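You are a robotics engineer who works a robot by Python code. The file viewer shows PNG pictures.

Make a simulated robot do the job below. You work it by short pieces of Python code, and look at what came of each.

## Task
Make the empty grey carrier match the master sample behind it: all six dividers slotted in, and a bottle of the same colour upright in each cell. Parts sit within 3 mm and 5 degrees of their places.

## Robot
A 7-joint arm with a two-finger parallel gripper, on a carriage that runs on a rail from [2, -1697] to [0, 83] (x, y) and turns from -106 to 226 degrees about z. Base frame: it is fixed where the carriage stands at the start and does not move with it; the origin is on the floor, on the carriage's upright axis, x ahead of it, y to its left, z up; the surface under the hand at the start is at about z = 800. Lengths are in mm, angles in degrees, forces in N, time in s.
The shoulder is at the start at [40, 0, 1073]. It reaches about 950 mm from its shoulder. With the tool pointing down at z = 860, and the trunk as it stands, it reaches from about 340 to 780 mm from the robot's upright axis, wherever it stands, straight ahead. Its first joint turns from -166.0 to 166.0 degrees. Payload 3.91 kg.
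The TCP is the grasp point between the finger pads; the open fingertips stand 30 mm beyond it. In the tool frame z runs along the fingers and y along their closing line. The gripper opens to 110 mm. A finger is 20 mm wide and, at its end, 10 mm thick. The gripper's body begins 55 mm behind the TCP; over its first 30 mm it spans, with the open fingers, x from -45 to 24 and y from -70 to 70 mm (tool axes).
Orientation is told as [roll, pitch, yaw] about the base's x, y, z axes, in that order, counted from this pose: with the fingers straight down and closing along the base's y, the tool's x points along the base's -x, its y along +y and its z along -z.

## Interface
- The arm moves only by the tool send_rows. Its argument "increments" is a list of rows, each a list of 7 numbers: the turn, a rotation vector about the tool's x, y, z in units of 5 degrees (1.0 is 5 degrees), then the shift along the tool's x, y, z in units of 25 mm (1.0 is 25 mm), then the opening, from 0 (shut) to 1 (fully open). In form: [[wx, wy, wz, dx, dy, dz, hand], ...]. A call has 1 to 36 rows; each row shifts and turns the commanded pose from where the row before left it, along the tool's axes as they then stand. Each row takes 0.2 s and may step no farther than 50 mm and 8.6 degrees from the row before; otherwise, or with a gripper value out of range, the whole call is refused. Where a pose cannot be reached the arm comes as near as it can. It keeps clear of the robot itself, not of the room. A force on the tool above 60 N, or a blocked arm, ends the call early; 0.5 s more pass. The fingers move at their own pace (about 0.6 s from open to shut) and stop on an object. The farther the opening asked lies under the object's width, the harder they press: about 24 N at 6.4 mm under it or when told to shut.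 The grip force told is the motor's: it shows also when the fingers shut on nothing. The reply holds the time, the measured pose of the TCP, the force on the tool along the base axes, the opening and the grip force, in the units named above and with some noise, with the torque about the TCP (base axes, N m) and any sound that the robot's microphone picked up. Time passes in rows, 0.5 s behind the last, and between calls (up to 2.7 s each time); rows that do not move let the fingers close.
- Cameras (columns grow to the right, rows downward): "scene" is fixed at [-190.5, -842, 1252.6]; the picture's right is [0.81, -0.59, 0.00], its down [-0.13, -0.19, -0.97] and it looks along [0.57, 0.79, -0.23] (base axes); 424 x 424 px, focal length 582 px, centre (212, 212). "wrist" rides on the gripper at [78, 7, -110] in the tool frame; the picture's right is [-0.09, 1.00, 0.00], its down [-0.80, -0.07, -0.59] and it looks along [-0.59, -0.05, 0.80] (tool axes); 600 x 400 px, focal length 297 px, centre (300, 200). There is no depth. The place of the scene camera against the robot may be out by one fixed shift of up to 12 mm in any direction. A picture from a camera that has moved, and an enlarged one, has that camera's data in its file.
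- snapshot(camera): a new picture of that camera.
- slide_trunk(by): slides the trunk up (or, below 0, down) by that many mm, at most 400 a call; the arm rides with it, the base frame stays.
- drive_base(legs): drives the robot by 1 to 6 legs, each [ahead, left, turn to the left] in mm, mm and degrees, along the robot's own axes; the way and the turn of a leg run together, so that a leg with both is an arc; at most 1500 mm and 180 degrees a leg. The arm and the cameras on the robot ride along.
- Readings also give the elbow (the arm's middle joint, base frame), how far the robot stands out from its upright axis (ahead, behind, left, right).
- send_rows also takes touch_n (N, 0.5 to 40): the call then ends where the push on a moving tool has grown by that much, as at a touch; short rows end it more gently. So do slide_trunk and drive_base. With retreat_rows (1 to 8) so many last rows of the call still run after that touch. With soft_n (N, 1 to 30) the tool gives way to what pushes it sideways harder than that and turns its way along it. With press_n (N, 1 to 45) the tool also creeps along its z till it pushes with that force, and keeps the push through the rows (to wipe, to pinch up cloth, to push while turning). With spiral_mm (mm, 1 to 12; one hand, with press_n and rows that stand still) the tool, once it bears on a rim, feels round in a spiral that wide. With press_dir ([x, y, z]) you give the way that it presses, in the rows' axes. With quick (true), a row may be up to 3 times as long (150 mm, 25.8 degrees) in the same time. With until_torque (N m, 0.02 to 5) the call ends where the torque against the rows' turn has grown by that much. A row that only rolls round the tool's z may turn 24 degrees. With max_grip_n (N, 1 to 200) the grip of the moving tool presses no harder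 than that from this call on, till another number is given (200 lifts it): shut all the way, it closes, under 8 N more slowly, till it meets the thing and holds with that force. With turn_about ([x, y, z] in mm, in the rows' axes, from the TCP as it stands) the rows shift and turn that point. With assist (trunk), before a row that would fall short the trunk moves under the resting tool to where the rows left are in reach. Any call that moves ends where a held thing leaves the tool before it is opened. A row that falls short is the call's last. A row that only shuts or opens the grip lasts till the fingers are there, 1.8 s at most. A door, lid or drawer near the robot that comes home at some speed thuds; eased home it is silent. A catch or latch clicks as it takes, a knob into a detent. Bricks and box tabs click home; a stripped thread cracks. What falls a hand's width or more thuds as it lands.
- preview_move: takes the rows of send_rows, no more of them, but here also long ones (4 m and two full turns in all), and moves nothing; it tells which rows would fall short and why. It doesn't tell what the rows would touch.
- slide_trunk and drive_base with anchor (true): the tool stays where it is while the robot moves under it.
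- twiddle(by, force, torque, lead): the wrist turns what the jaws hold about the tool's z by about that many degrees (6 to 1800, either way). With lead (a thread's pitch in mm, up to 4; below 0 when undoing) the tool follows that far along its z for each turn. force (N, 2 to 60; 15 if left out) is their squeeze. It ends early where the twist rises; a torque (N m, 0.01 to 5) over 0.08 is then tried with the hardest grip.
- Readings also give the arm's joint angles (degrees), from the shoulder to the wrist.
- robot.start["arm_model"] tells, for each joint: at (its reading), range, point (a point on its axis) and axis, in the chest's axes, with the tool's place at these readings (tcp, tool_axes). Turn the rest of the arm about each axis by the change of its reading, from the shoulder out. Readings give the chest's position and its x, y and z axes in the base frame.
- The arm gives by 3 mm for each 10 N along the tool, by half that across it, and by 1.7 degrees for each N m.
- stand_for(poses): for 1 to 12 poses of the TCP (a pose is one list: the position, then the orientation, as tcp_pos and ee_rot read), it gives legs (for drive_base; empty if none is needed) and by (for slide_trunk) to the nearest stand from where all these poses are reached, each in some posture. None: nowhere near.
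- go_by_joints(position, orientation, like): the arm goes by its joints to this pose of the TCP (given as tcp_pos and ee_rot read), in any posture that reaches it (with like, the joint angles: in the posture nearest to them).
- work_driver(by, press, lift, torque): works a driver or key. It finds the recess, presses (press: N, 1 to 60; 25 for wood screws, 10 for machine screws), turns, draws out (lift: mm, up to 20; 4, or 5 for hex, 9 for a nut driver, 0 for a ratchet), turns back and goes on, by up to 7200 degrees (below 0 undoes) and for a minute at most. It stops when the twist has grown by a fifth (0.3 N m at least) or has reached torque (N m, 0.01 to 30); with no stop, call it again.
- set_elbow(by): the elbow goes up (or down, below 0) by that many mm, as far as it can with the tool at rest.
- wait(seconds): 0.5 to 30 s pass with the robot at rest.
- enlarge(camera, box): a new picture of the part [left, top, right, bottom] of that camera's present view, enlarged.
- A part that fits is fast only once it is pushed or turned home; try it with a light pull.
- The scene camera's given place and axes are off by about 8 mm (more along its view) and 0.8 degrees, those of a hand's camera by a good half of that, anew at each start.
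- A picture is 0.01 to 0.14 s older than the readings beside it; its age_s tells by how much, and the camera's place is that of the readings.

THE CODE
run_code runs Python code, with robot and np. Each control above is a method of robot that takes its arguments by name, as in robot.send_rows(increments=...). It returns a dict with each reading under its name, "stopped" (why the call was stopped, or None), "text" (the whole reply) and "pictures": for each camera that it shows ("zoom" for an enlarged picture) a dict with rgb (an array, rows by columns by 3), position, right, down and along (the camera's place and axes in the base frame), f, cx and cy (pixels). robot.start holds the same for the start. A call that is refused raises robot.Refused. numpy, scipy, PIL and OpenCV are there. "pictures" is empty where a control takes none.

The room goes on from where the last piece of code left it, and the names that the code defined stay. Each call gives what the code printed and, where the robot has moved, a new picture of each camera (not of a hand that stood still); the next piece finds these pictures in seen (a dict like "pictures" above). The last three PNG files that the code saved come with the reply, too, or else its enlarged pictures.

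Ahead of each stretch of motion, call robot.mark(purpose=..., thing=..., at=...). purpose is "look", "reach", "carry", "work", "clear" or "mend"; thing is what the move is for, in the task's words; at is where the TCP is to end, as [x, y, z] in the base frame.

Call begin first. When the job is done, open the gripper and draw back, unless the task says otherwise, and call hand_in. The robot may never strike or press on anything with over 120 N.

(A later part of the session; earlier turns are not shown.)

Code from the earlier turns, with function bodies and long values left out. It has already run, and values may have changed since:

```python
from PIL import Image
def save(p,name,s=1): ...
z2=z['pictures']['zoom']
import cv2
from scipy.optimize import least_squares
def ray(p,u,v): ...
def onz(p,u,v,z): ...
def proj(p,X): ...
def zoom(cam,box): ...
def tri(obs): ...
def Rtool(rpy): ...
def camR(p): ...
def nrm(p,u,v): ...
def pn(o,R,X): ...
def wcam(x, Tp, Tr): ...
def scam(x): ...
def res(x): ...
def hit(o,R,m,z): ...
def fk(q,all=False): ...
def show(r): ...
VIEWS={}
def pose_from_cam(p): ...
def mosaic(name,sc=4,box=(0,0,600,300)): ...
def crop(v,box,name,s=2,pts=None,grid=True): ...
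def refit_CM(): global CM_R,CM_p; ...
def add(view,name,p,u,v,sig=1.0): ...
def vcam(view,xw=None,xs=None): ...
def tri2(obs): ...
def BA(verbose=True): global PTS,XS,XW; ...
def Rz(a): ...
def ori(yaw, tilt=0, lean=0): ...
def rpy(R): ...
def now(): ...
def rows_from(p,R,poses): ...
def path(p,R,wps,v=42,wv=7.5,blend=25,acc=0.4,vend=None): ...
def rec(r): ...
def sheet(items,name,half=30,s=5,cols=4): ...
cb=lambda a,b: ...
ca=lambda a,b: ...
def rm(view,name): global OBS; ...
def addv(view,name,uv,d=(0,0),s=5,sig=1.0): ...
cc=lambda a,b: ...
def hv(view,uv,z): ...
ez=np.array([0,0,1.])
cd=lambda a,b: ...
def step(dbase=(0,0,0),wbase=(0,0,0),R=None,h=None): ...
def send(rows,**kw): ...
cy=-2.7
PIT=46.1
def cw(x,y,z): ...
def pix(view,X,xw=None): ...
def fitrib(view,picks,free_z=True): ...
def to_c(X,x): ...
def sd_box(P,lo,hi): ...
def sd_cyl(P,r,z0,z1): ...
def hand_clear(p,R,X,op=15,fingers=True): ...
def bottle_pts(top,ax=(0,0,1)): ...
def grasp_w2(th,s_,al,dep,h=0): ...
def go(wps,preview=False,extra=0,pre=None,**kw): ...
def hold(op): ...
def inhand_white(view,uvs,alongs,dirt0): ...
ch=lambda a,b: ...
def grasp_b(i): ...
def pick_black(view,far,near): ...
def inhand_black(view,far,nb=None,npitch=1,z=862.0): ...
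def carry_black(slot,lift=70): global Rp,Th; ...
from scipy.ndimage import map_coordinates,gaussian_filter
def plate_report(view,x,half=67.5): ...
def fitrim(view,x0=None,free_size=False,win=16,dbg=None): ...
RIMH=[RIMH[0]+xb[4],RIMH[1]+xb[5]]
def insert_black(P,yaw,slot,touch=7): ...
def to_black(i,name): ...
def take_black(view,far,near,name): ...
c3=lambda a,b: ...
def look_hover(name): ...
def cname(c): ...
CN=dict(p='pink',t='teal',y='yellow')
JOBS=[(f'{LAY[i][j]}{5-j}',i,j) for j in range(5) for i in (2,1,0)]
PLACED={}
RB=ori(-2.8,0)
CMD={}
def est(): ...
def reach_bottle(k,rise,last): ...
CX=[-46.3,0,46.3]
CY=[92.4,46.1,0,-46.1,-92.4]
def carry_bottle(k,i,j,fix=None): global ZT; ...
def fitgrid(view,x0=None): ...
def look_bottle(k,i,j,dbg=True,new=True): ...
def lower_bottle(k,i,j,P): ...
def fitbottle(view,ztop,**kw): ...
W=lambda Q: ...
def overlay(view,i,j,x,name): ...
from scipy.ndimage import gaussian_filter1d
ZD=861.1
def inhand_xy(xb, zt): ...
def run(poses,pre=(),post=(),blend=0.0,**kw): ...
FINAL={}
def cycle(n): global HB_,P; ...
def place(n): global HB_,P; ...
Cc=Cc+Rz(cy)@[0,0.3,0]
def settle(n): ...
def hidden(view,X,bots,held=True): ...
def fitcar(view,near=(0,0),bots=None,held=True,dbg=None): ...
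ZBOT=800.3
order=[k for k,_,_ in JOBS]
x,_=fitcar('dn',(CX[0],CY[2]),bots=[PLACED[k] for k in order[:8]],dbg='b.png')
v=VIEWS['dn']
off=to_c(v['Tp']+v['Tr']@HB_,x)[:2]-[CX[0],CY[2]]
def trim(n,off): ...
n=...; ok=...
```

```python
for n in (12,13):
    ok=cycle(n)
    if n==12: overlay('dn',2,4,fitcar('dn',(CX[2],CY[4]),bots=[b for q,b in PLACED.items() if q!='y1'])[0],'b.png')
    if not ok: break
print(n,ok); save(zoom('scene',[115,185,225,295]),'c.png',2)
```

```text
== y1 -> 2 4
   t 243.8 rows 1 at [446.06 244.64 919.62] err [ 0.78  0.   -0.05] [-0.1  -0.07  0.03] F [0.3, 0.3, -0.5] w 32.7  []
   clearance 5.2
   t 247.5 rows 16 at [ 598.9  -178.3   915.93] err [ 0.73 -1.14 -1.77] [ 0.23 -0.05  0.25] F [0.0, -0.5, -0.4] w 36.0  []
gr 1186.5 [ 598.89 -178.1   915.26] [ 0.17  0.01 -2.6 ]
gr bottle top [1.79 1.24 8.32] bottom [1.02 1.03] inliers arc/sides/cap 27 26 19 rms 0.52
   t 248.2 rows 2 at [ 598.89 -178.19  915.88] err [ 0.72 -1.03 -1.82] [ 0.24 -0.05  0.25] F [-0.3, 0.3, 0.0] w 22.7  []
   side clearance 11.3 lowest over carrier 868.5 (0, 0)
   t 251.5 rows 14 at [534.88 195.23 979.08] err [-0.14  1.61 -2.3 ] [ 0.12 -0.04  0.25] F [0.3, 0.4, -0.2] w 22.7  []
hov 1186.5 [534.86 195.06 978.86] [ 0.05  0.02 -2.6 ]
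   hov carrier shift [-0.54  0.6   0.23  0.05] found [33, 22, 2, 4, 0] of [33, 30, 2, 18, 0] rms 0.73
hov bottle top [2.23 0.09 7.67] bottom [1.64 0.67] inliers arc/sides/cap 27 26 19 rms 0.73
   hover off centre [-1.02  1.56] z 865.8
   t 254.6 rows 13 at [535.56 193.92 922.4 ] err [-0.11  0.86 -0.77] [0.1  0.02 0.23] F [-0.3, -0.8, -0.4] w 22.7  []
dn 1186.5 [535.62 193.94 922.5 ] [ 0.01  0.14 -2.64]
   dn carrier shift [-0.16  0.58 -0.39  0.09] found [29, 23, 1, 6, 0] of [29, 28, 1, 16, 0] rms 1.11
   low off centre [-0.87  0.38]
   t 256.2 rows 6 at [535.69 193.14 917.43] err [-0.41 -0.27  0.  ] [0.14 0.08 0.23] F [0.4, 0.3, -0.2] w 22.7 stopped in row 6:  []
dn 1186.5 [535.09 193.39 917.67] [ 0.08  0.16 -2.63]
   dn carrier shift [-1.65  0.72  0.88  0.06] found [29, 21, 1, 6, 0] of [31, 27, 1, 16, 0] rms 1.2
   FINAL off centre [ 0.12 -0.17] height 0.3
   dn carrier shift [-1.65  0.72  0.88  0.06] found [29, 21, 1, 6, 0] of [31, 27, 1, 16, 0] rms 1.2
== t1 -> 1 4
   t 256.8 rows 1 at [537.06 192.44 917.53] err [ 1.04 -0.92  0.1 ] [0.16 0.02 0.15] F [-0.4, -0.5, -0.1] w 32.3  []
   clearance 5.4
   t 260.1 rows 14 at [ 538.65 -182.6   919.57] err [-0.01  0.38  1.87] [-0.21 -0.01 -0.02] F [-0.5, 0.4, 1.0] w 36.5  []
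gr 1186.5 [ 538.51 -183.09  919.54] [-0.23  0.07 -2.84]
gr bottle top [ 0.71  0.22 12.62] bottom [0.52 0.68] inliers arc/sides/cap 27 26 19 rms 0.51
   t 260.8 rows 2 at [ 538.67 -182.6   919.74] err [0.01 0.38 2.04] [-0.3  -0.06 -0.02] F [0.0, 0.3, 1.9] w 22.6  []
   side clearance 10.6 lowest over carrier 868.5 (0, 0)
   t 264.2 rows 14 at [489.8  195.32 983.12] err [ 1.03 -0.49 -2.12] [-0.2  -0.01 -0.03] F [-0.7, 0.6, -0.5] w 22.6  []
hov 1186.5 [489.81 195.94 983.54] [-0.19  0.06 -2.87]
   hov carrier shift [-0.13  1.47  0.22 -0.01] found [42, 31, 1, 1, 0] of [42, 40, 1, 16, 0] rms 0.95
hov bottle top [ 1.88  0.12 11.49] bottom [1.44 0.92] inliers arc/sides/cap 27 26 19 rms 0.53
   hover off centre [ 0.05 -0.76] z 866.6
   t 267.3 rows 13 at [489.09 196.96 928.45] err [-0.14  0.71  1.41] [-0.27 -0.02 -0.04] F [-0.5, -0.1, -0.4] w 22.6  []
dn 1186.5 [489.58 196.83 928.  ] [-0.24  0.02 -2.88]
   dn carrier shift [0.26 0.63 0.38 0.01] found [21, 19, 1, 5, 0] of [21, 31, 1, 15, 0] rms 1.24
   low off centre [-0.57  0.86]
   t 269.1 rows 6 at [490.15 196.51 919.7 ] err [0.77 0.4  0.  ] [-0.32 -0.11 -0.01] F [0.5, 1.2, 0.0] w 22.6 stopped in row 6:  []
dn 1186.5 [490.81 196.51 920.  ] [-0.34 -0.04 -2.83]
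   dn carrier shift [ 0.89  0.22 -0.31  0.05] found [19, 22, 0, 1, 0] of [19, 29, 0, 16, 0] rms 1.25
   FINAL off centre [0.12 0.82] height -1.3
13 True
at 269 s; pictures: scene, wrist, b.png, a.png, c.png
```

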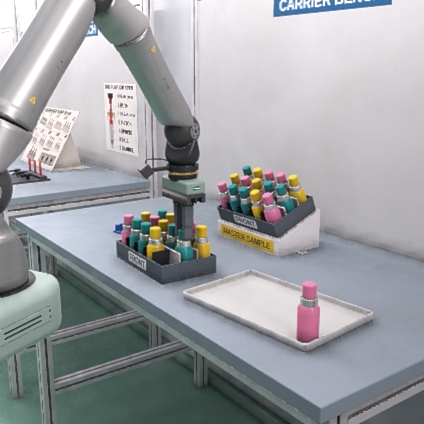

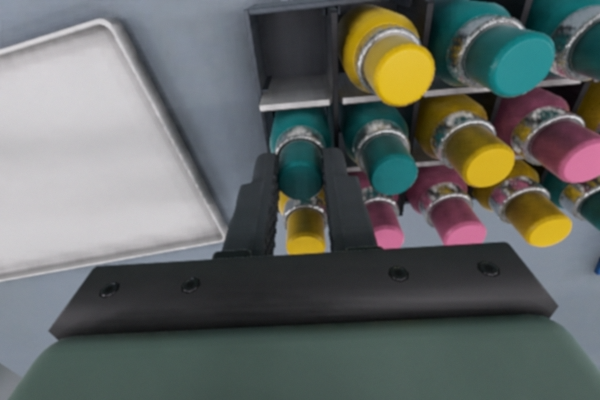

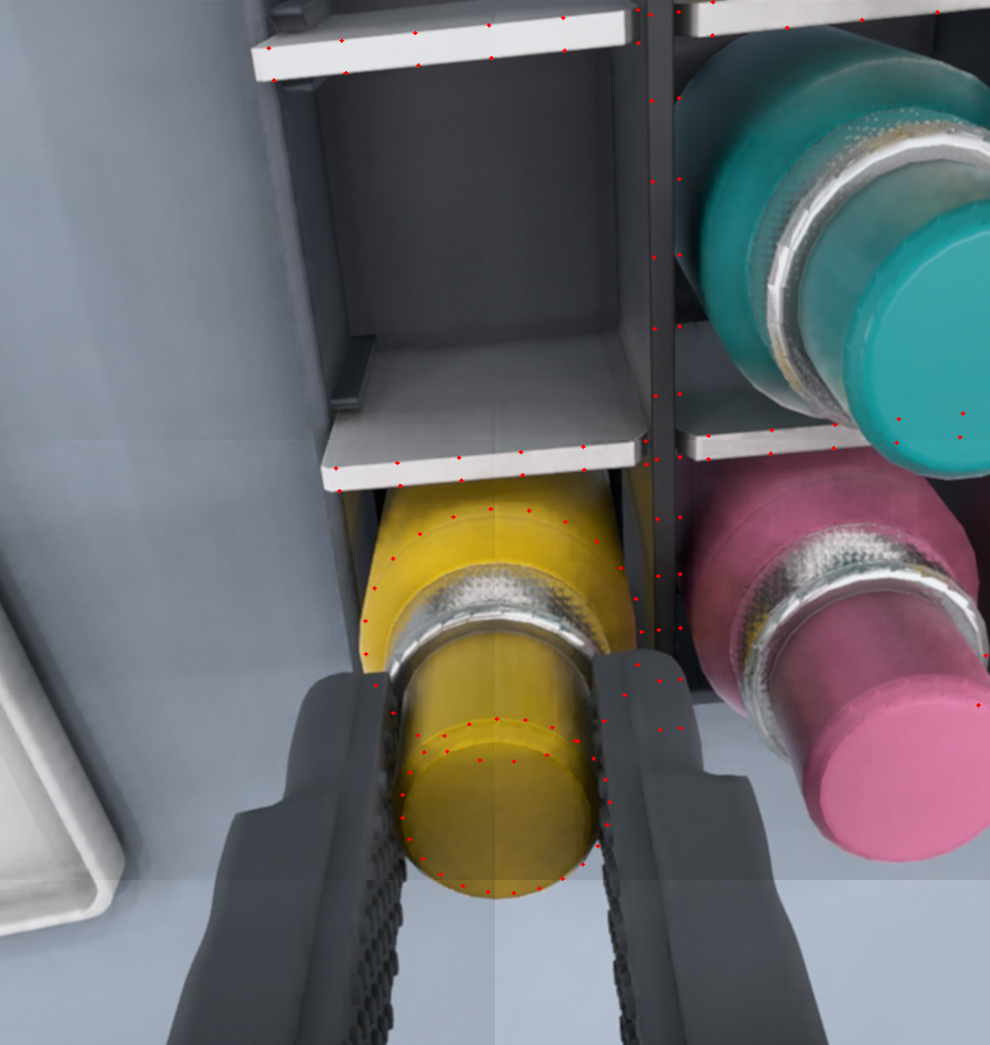

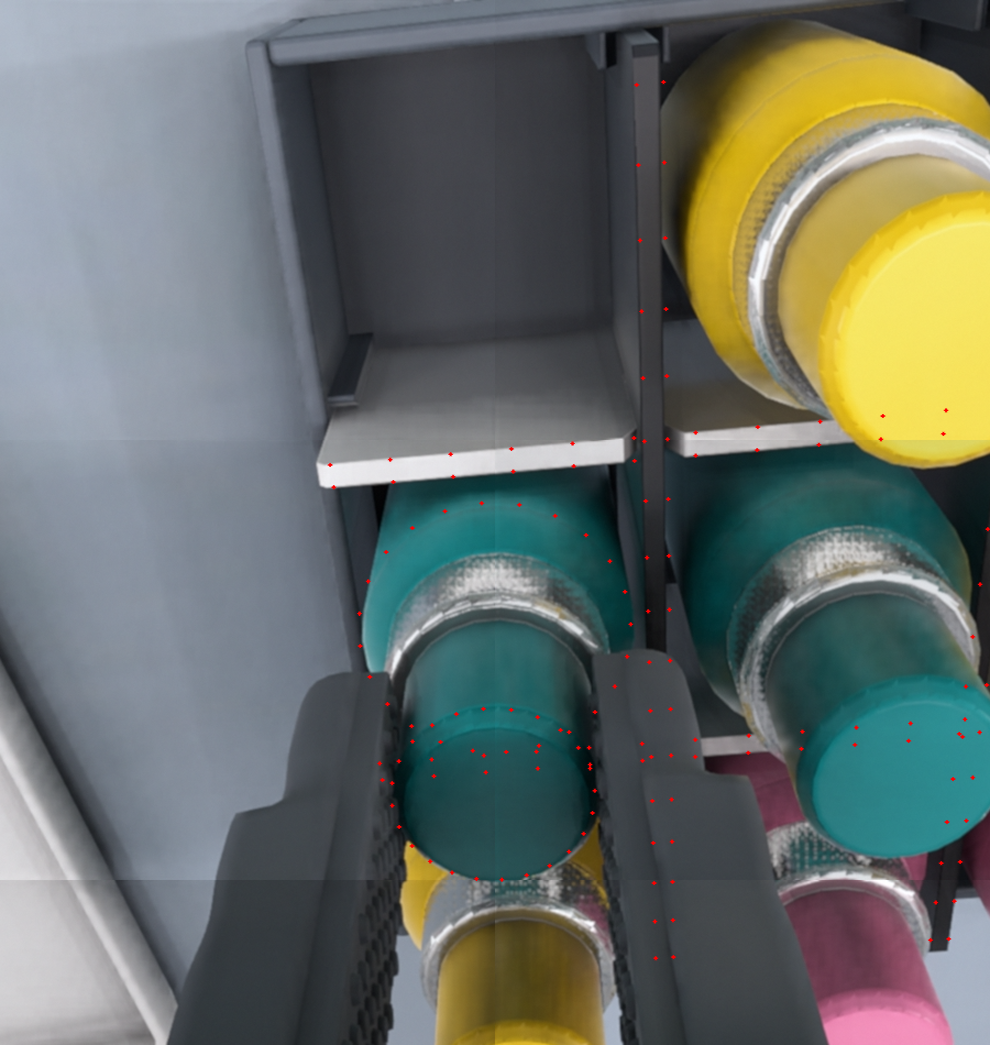

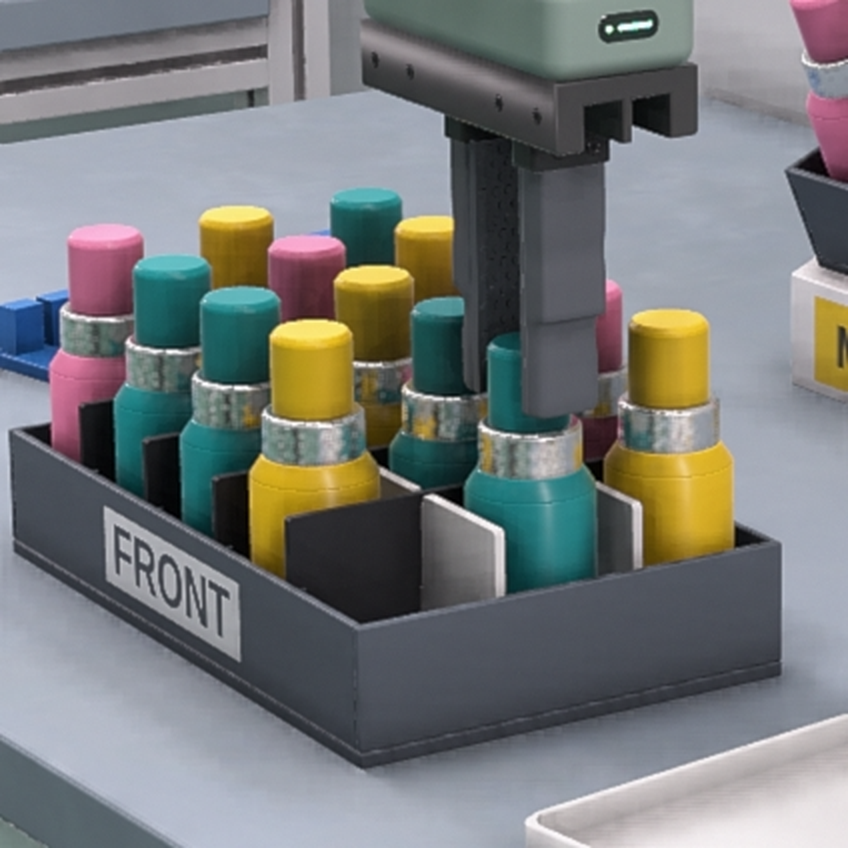

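```python
Cc=Cc+Rz(cy)@[0,0.5,0]
ok=cycle(14); print(ok); save(zoom('scene',[115,185,225,295]),'c.png',2)
```

```text
== p1 -> 0 4
   t 269.6 rows 1 at [490.1  196.45 919.6 ] err [ 0.57  0.26 -0.1 ] [-0.26 -0.08 -0.01] F [-0.2, -0.6, -0.7] w 32.5  []
   clearance 5.2
   t 273.0 rows 15 at [ 474.85 -206.81  920.47] err [-0.98 -0.5   2.77] [ 0.27  0.04 -0.4 ] F [0.5, 0.4, -0.2] w 36.7  []
gr 1186.5 [ 474.79 -207.41  920.74] [ 0.33  0.01 -3.21]
gr bottle top [ 0.95  0.8  12.45] bottom [0.16 0.34] inliers arc/sides/cap 27 26 19 rms 0.6
   t 273.8 rows 2 at [ 474.75 -206.83  920.47] err [-1.08 -0.52  2.77] [ 0.26  0.04 -0.4 ] F [0.3, 0.6, 0.4] w 22.6  []
   side clearance 10.8 lowest over carrier 868.5 (0, 0)
   t 277.1 rows 15 at [443.53 197.6  986.81] err [ 0.98 -0.89  0.83] [ 0.27  0.18 -0.39] F [0.8, -1.0, -1.0] w 22.6  []
hov 1186.5 [443.87 197.2  987.51] [ 0.31  0.18 -3.18]
   hov carrier shift [ 0.52 -0.61  1.07 -0.04] found [10, 19, 1, 2, 39] of [10, 40, 1, 8, 40] rms 0.99
hov bottle top [ 1.72  0.32 10.67] bottom [0.72 0.42] inliers arc/sides/cap 27 26 16 rms 0.55
   hover off centre [0.63 0.42] z 869.0
   t 280.1 rows 13 at [443.18 198.68 929.1 ] err [0.84 1.16 1.33] [ 0.3   0.1  -0.38] F [-0.4, 0.2, -1.0] w 22.6  []
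dn 1186.5 [443.36 198.76 929.3 ] [ 0.39  0.04 -3.17]
   dn carrier shift [-0.17  0.42  0.79 -0.1 ] found [5, 13, 0, 0, 28] of [5, 20, 0, 6, 40] rms 1.54
   low off centre [1.13 1.05]
   t 282.1 rows 6 at [442.88 197.9  921.41] err [0.98 0.25 0.  ] [ 0.09 -0.14 -0.28] F [0.1, -0.6, 0.3] w 22.6 stopped in row 6:  []
dn 1186.5 [443.75 197.6  921.32] [ 0.09 -0.17 -3.06]
   dn carrier shift [ 1.42 -1.08  0.35 -0.05] found [3, 11, 0, 1, 27] of [3, 17, 0, 6, 40] rms 1.21
   FINAL off centre [0.32 0.82] height -0.4
True
at 282 s; pictures: scene, wrist, a.png, c.png
```

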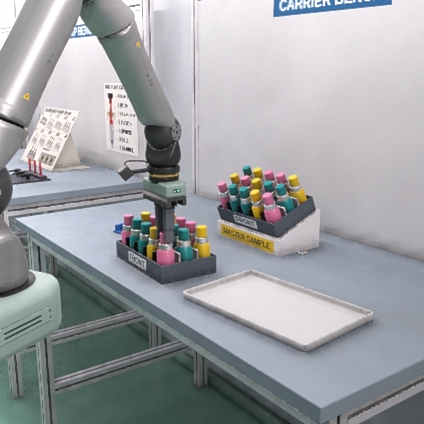

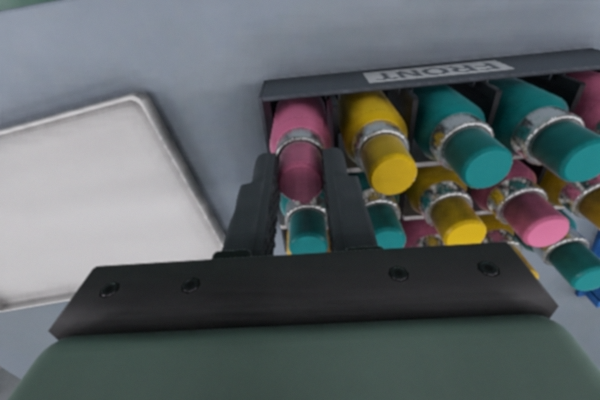

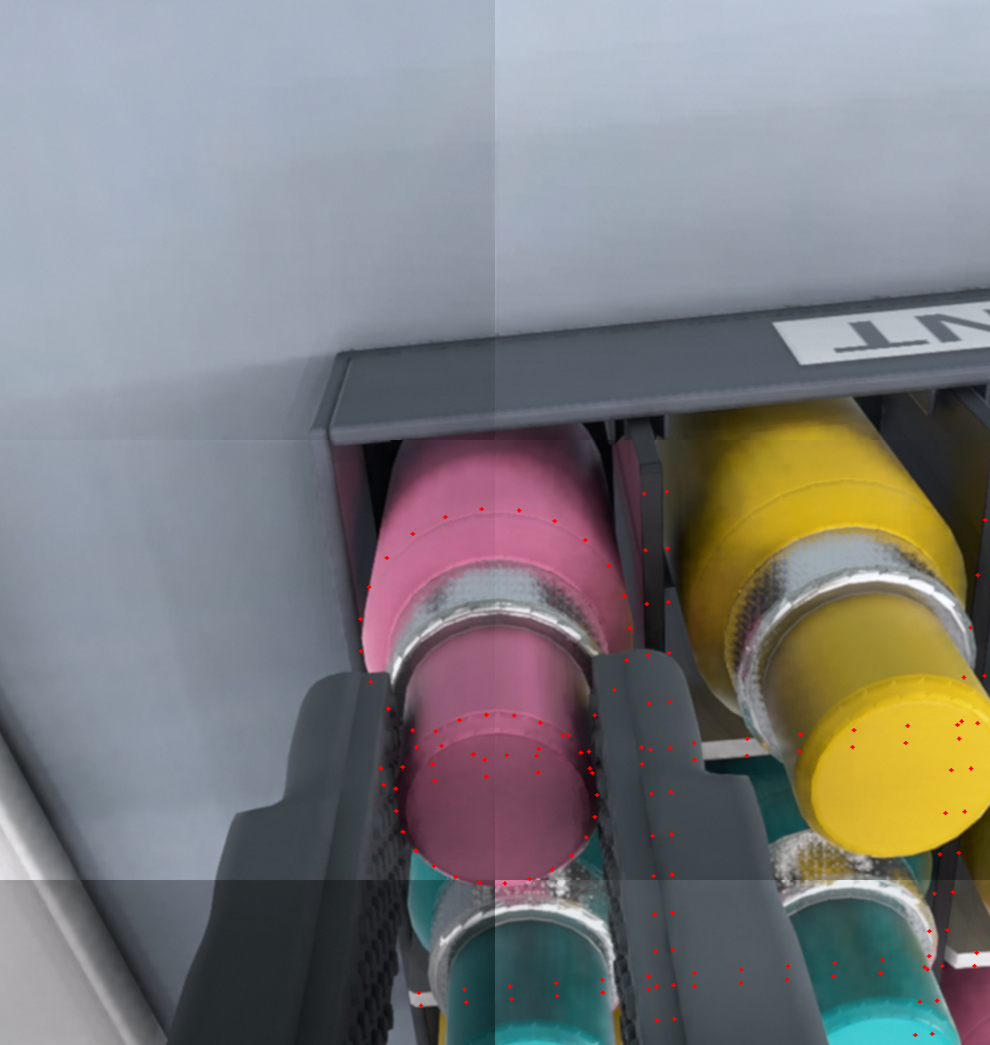

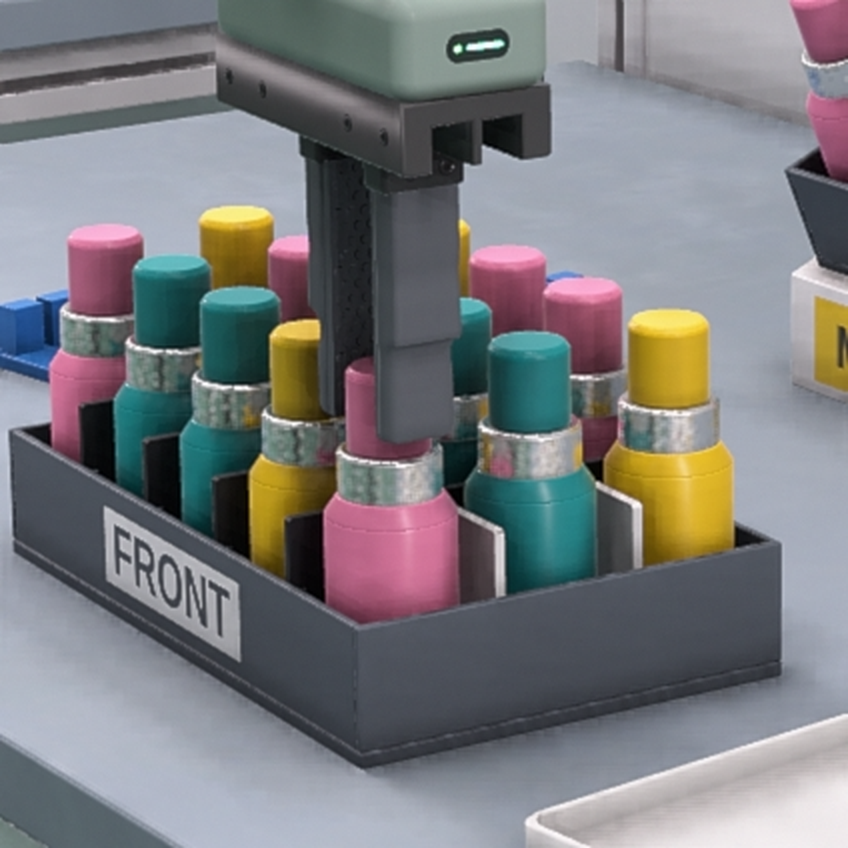

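```python
p,R=CMD['p'],CMD['R']; Te=np.array([480.,280,1075])
robot.mark(purpose='clear',thing='filled carrier',at=Te.tolist())
run([],pre=[hold(33)])
r=run(path(p,R,[(p+[0,0,48],RB,33,24),(Te,RB,110,36)],blend=14))
v=mosaic('end',box=(0,0,600,300)); crop(v,(600,0,1800,800),'a.png',1.15)
save(zoom('scene',[110,150,330,370]),'b.png',2.4)
save(zoom('scene',[115,195,220,300]),'c.png',2.2)
```

```text
t 282.6 rows 1 at [441.87 198.27 921.75] err [-0.23  0.57  0.34] [ 0.12 -0.04  0.27] F [0.0, -0.1, 0.2] w 32.7  []
   t 284.7 rows 8 at [ 478.9   278.93 1074.26] err [-1.1  -1.07 -0.74] [-0.21 -0.12  0.17] F [-0.2, -0.1, 0.0] w 109.9  []
end 1186.5 [ 479.29  278.77 1074.01] [-0.22 -0.06 -2.66]
at 285 s; pictures: scene, wrist, a.png, b.png, c.png
```

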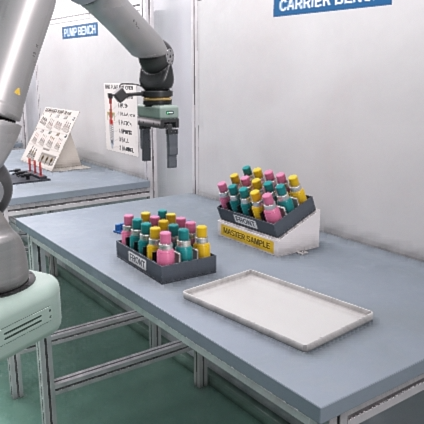

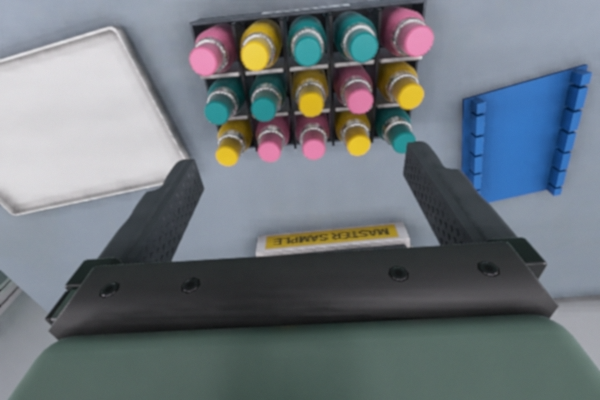

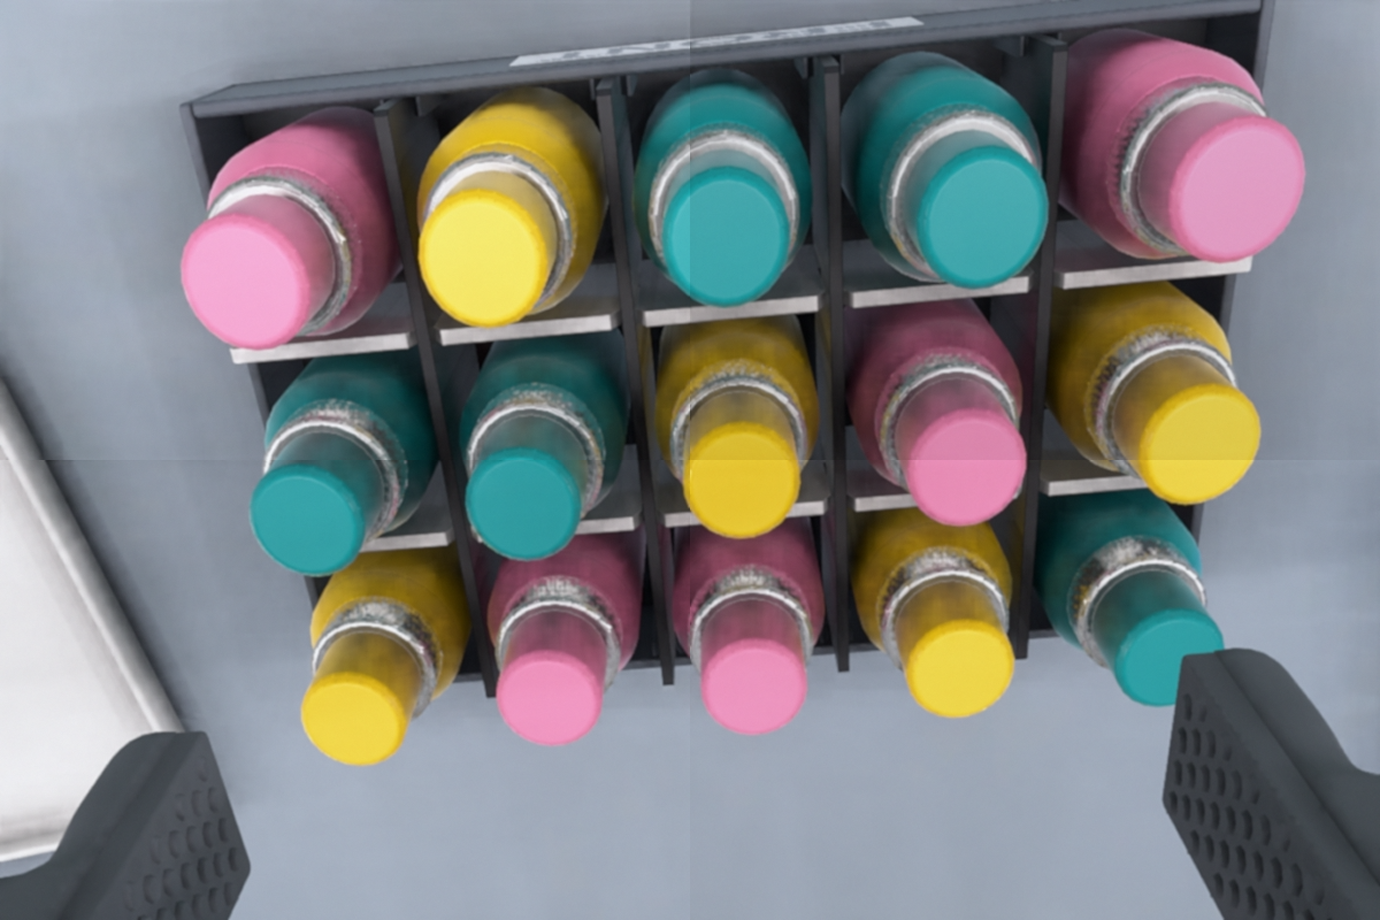

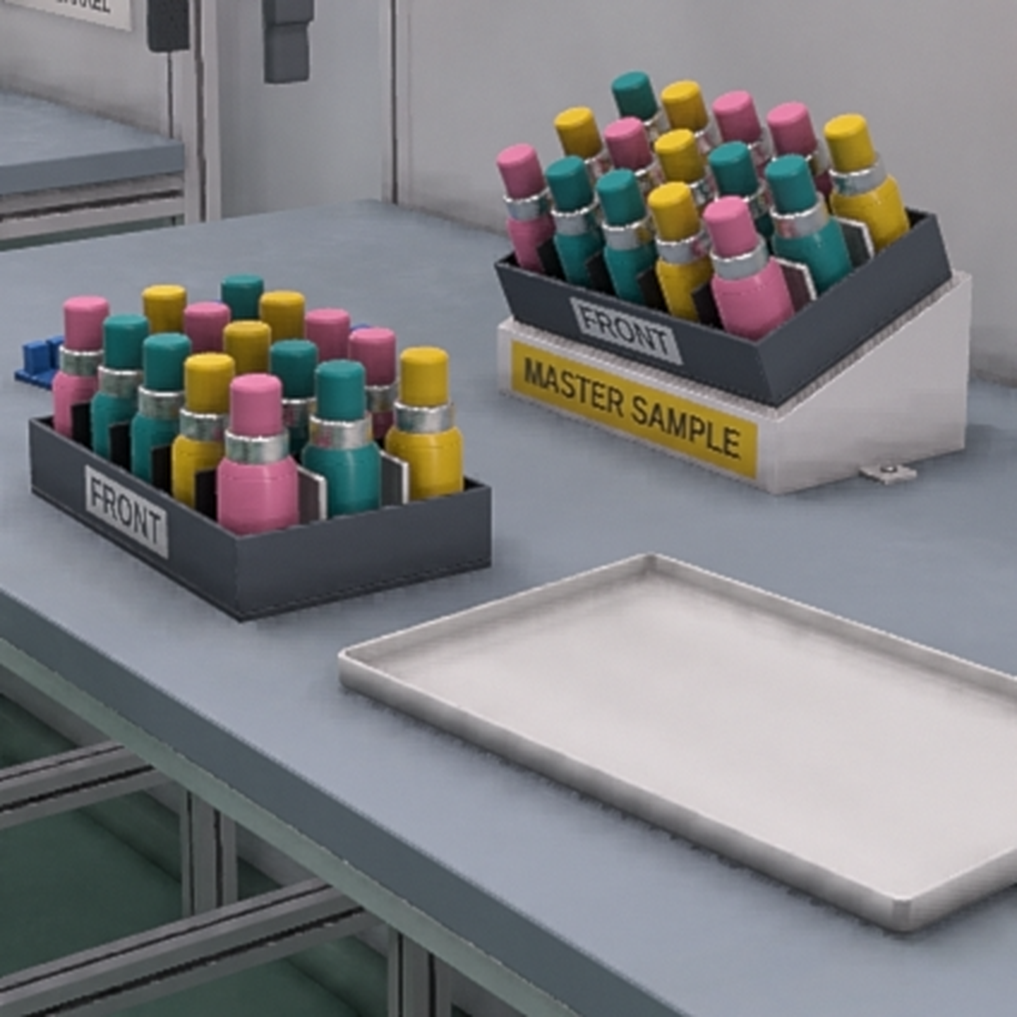

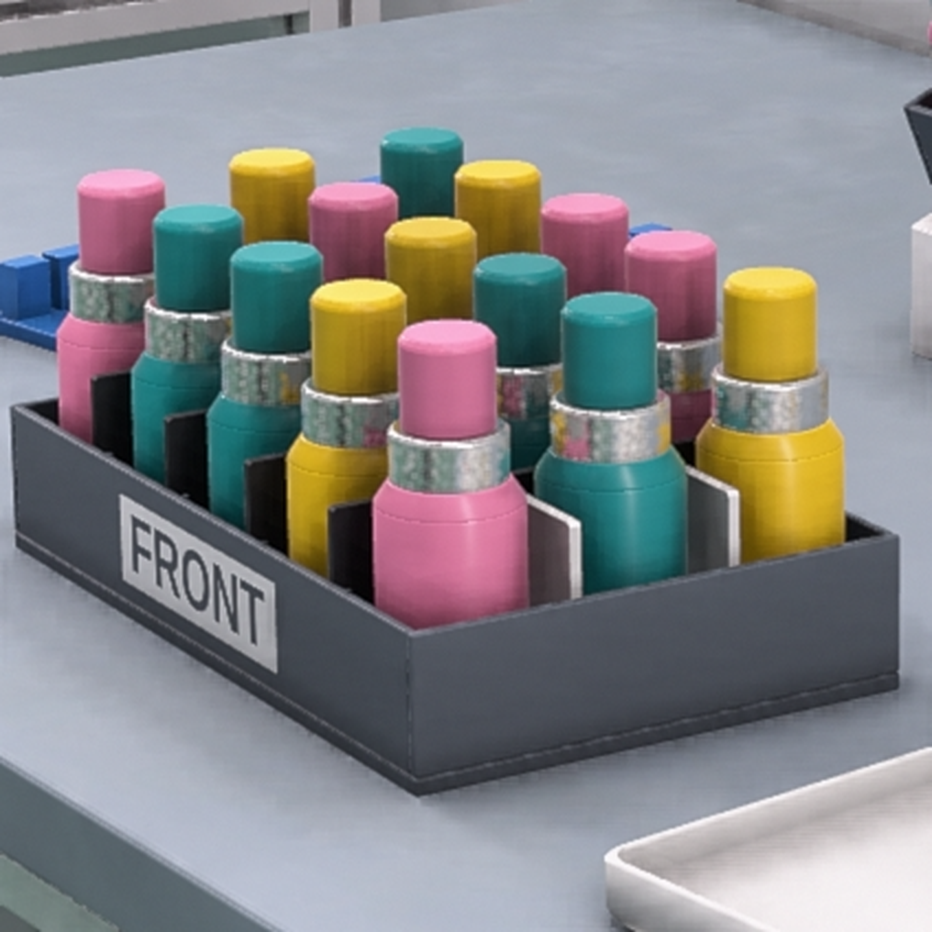

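```python
x,good=fitcar('end',(0,0),held=False)
U=[[(1242,191),(983,218),(726,238),(482,260),(244,283)],[(1200,445),(967,467),(742,481),(523,504),(307,520)],[(1168,658),(960,669),(753,687),(549,698),(353,719)]]
for i in range(3):
    o_=[to_c(hv('end',(600+u[0]/1.15,u[1]/1.15),905.5+x[2]),x)[:2]-[(i-1)*PIT,(2-j)*PIT] for j,u in enumerate(U[i])]
    print(i,[np.round(a,1).tolist() for a in o_],'max',max(np.linalg.norm(a) for a in o_).round(1))
print('carrier centre now',Cc[:2]+(Rz(cy)@x[:3])[:2],'at start [495.4 289.4]')
m2=zoom('scene',[210,150,330,270]); print('master picture change',np.abs(cv2.cvtColor(m2['rgb'],cv2.COLOR_RGB2HSV)[60:290,20:380,0].astype(int)-cv2.cvtColor(z2['rgb'],cv2.COLOR_RGB2HSV)[60:290,20:380,0]).__gt__(25).mean().round(3))
Image.fromarray(np.hstack([z2['rgb'],m2['rgb']])).resize((1400,700),Image.LANCZOS).save('a.png')
```

```text
end carrier shift [-0.19 -1.28  1.04 -0.01] found [48, 43, 5, 5, 15] of [48, 102, 6, 8, 22] rms 0.79
0 [[0.6, 1.6], [1.1, 0.9], [0.4, -0.4], [0.2, -0.2], [0.3, 0.3]] max 1.7
1 [[0.4, 0.2], [0.8, -0.5], [-0.2, -0.3], [0.7, 0.2], [0.3, 0.7]] max 1.0
2 [[1.3, -0.5], [0.1, -0.5], [0.6, -0.8], [-0.6, -1.0], [0.9, -0.6]] max 1.4
carrier centre now [492.9  287.33] at start [495.4 289.4]
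master picture change 0.014
at 285 s; pictures: a.png
```

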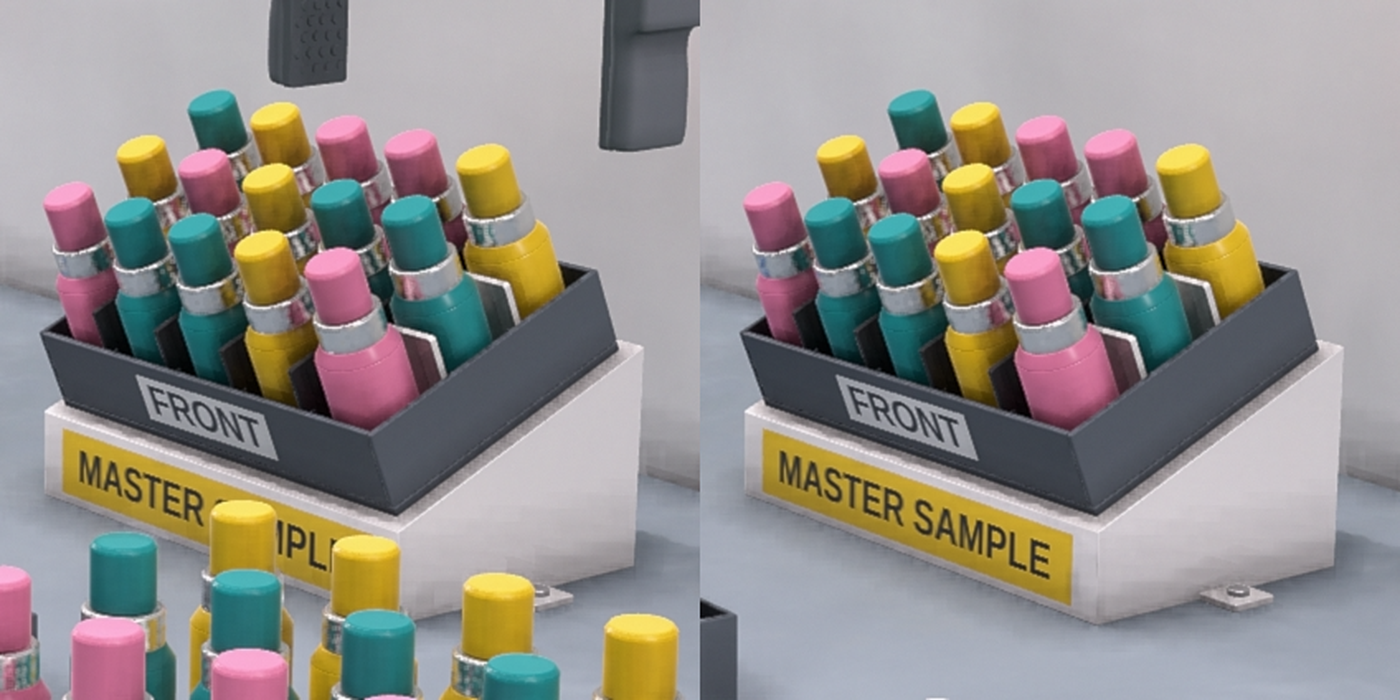

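Request:
hand_in()

```text
Handed in.
```

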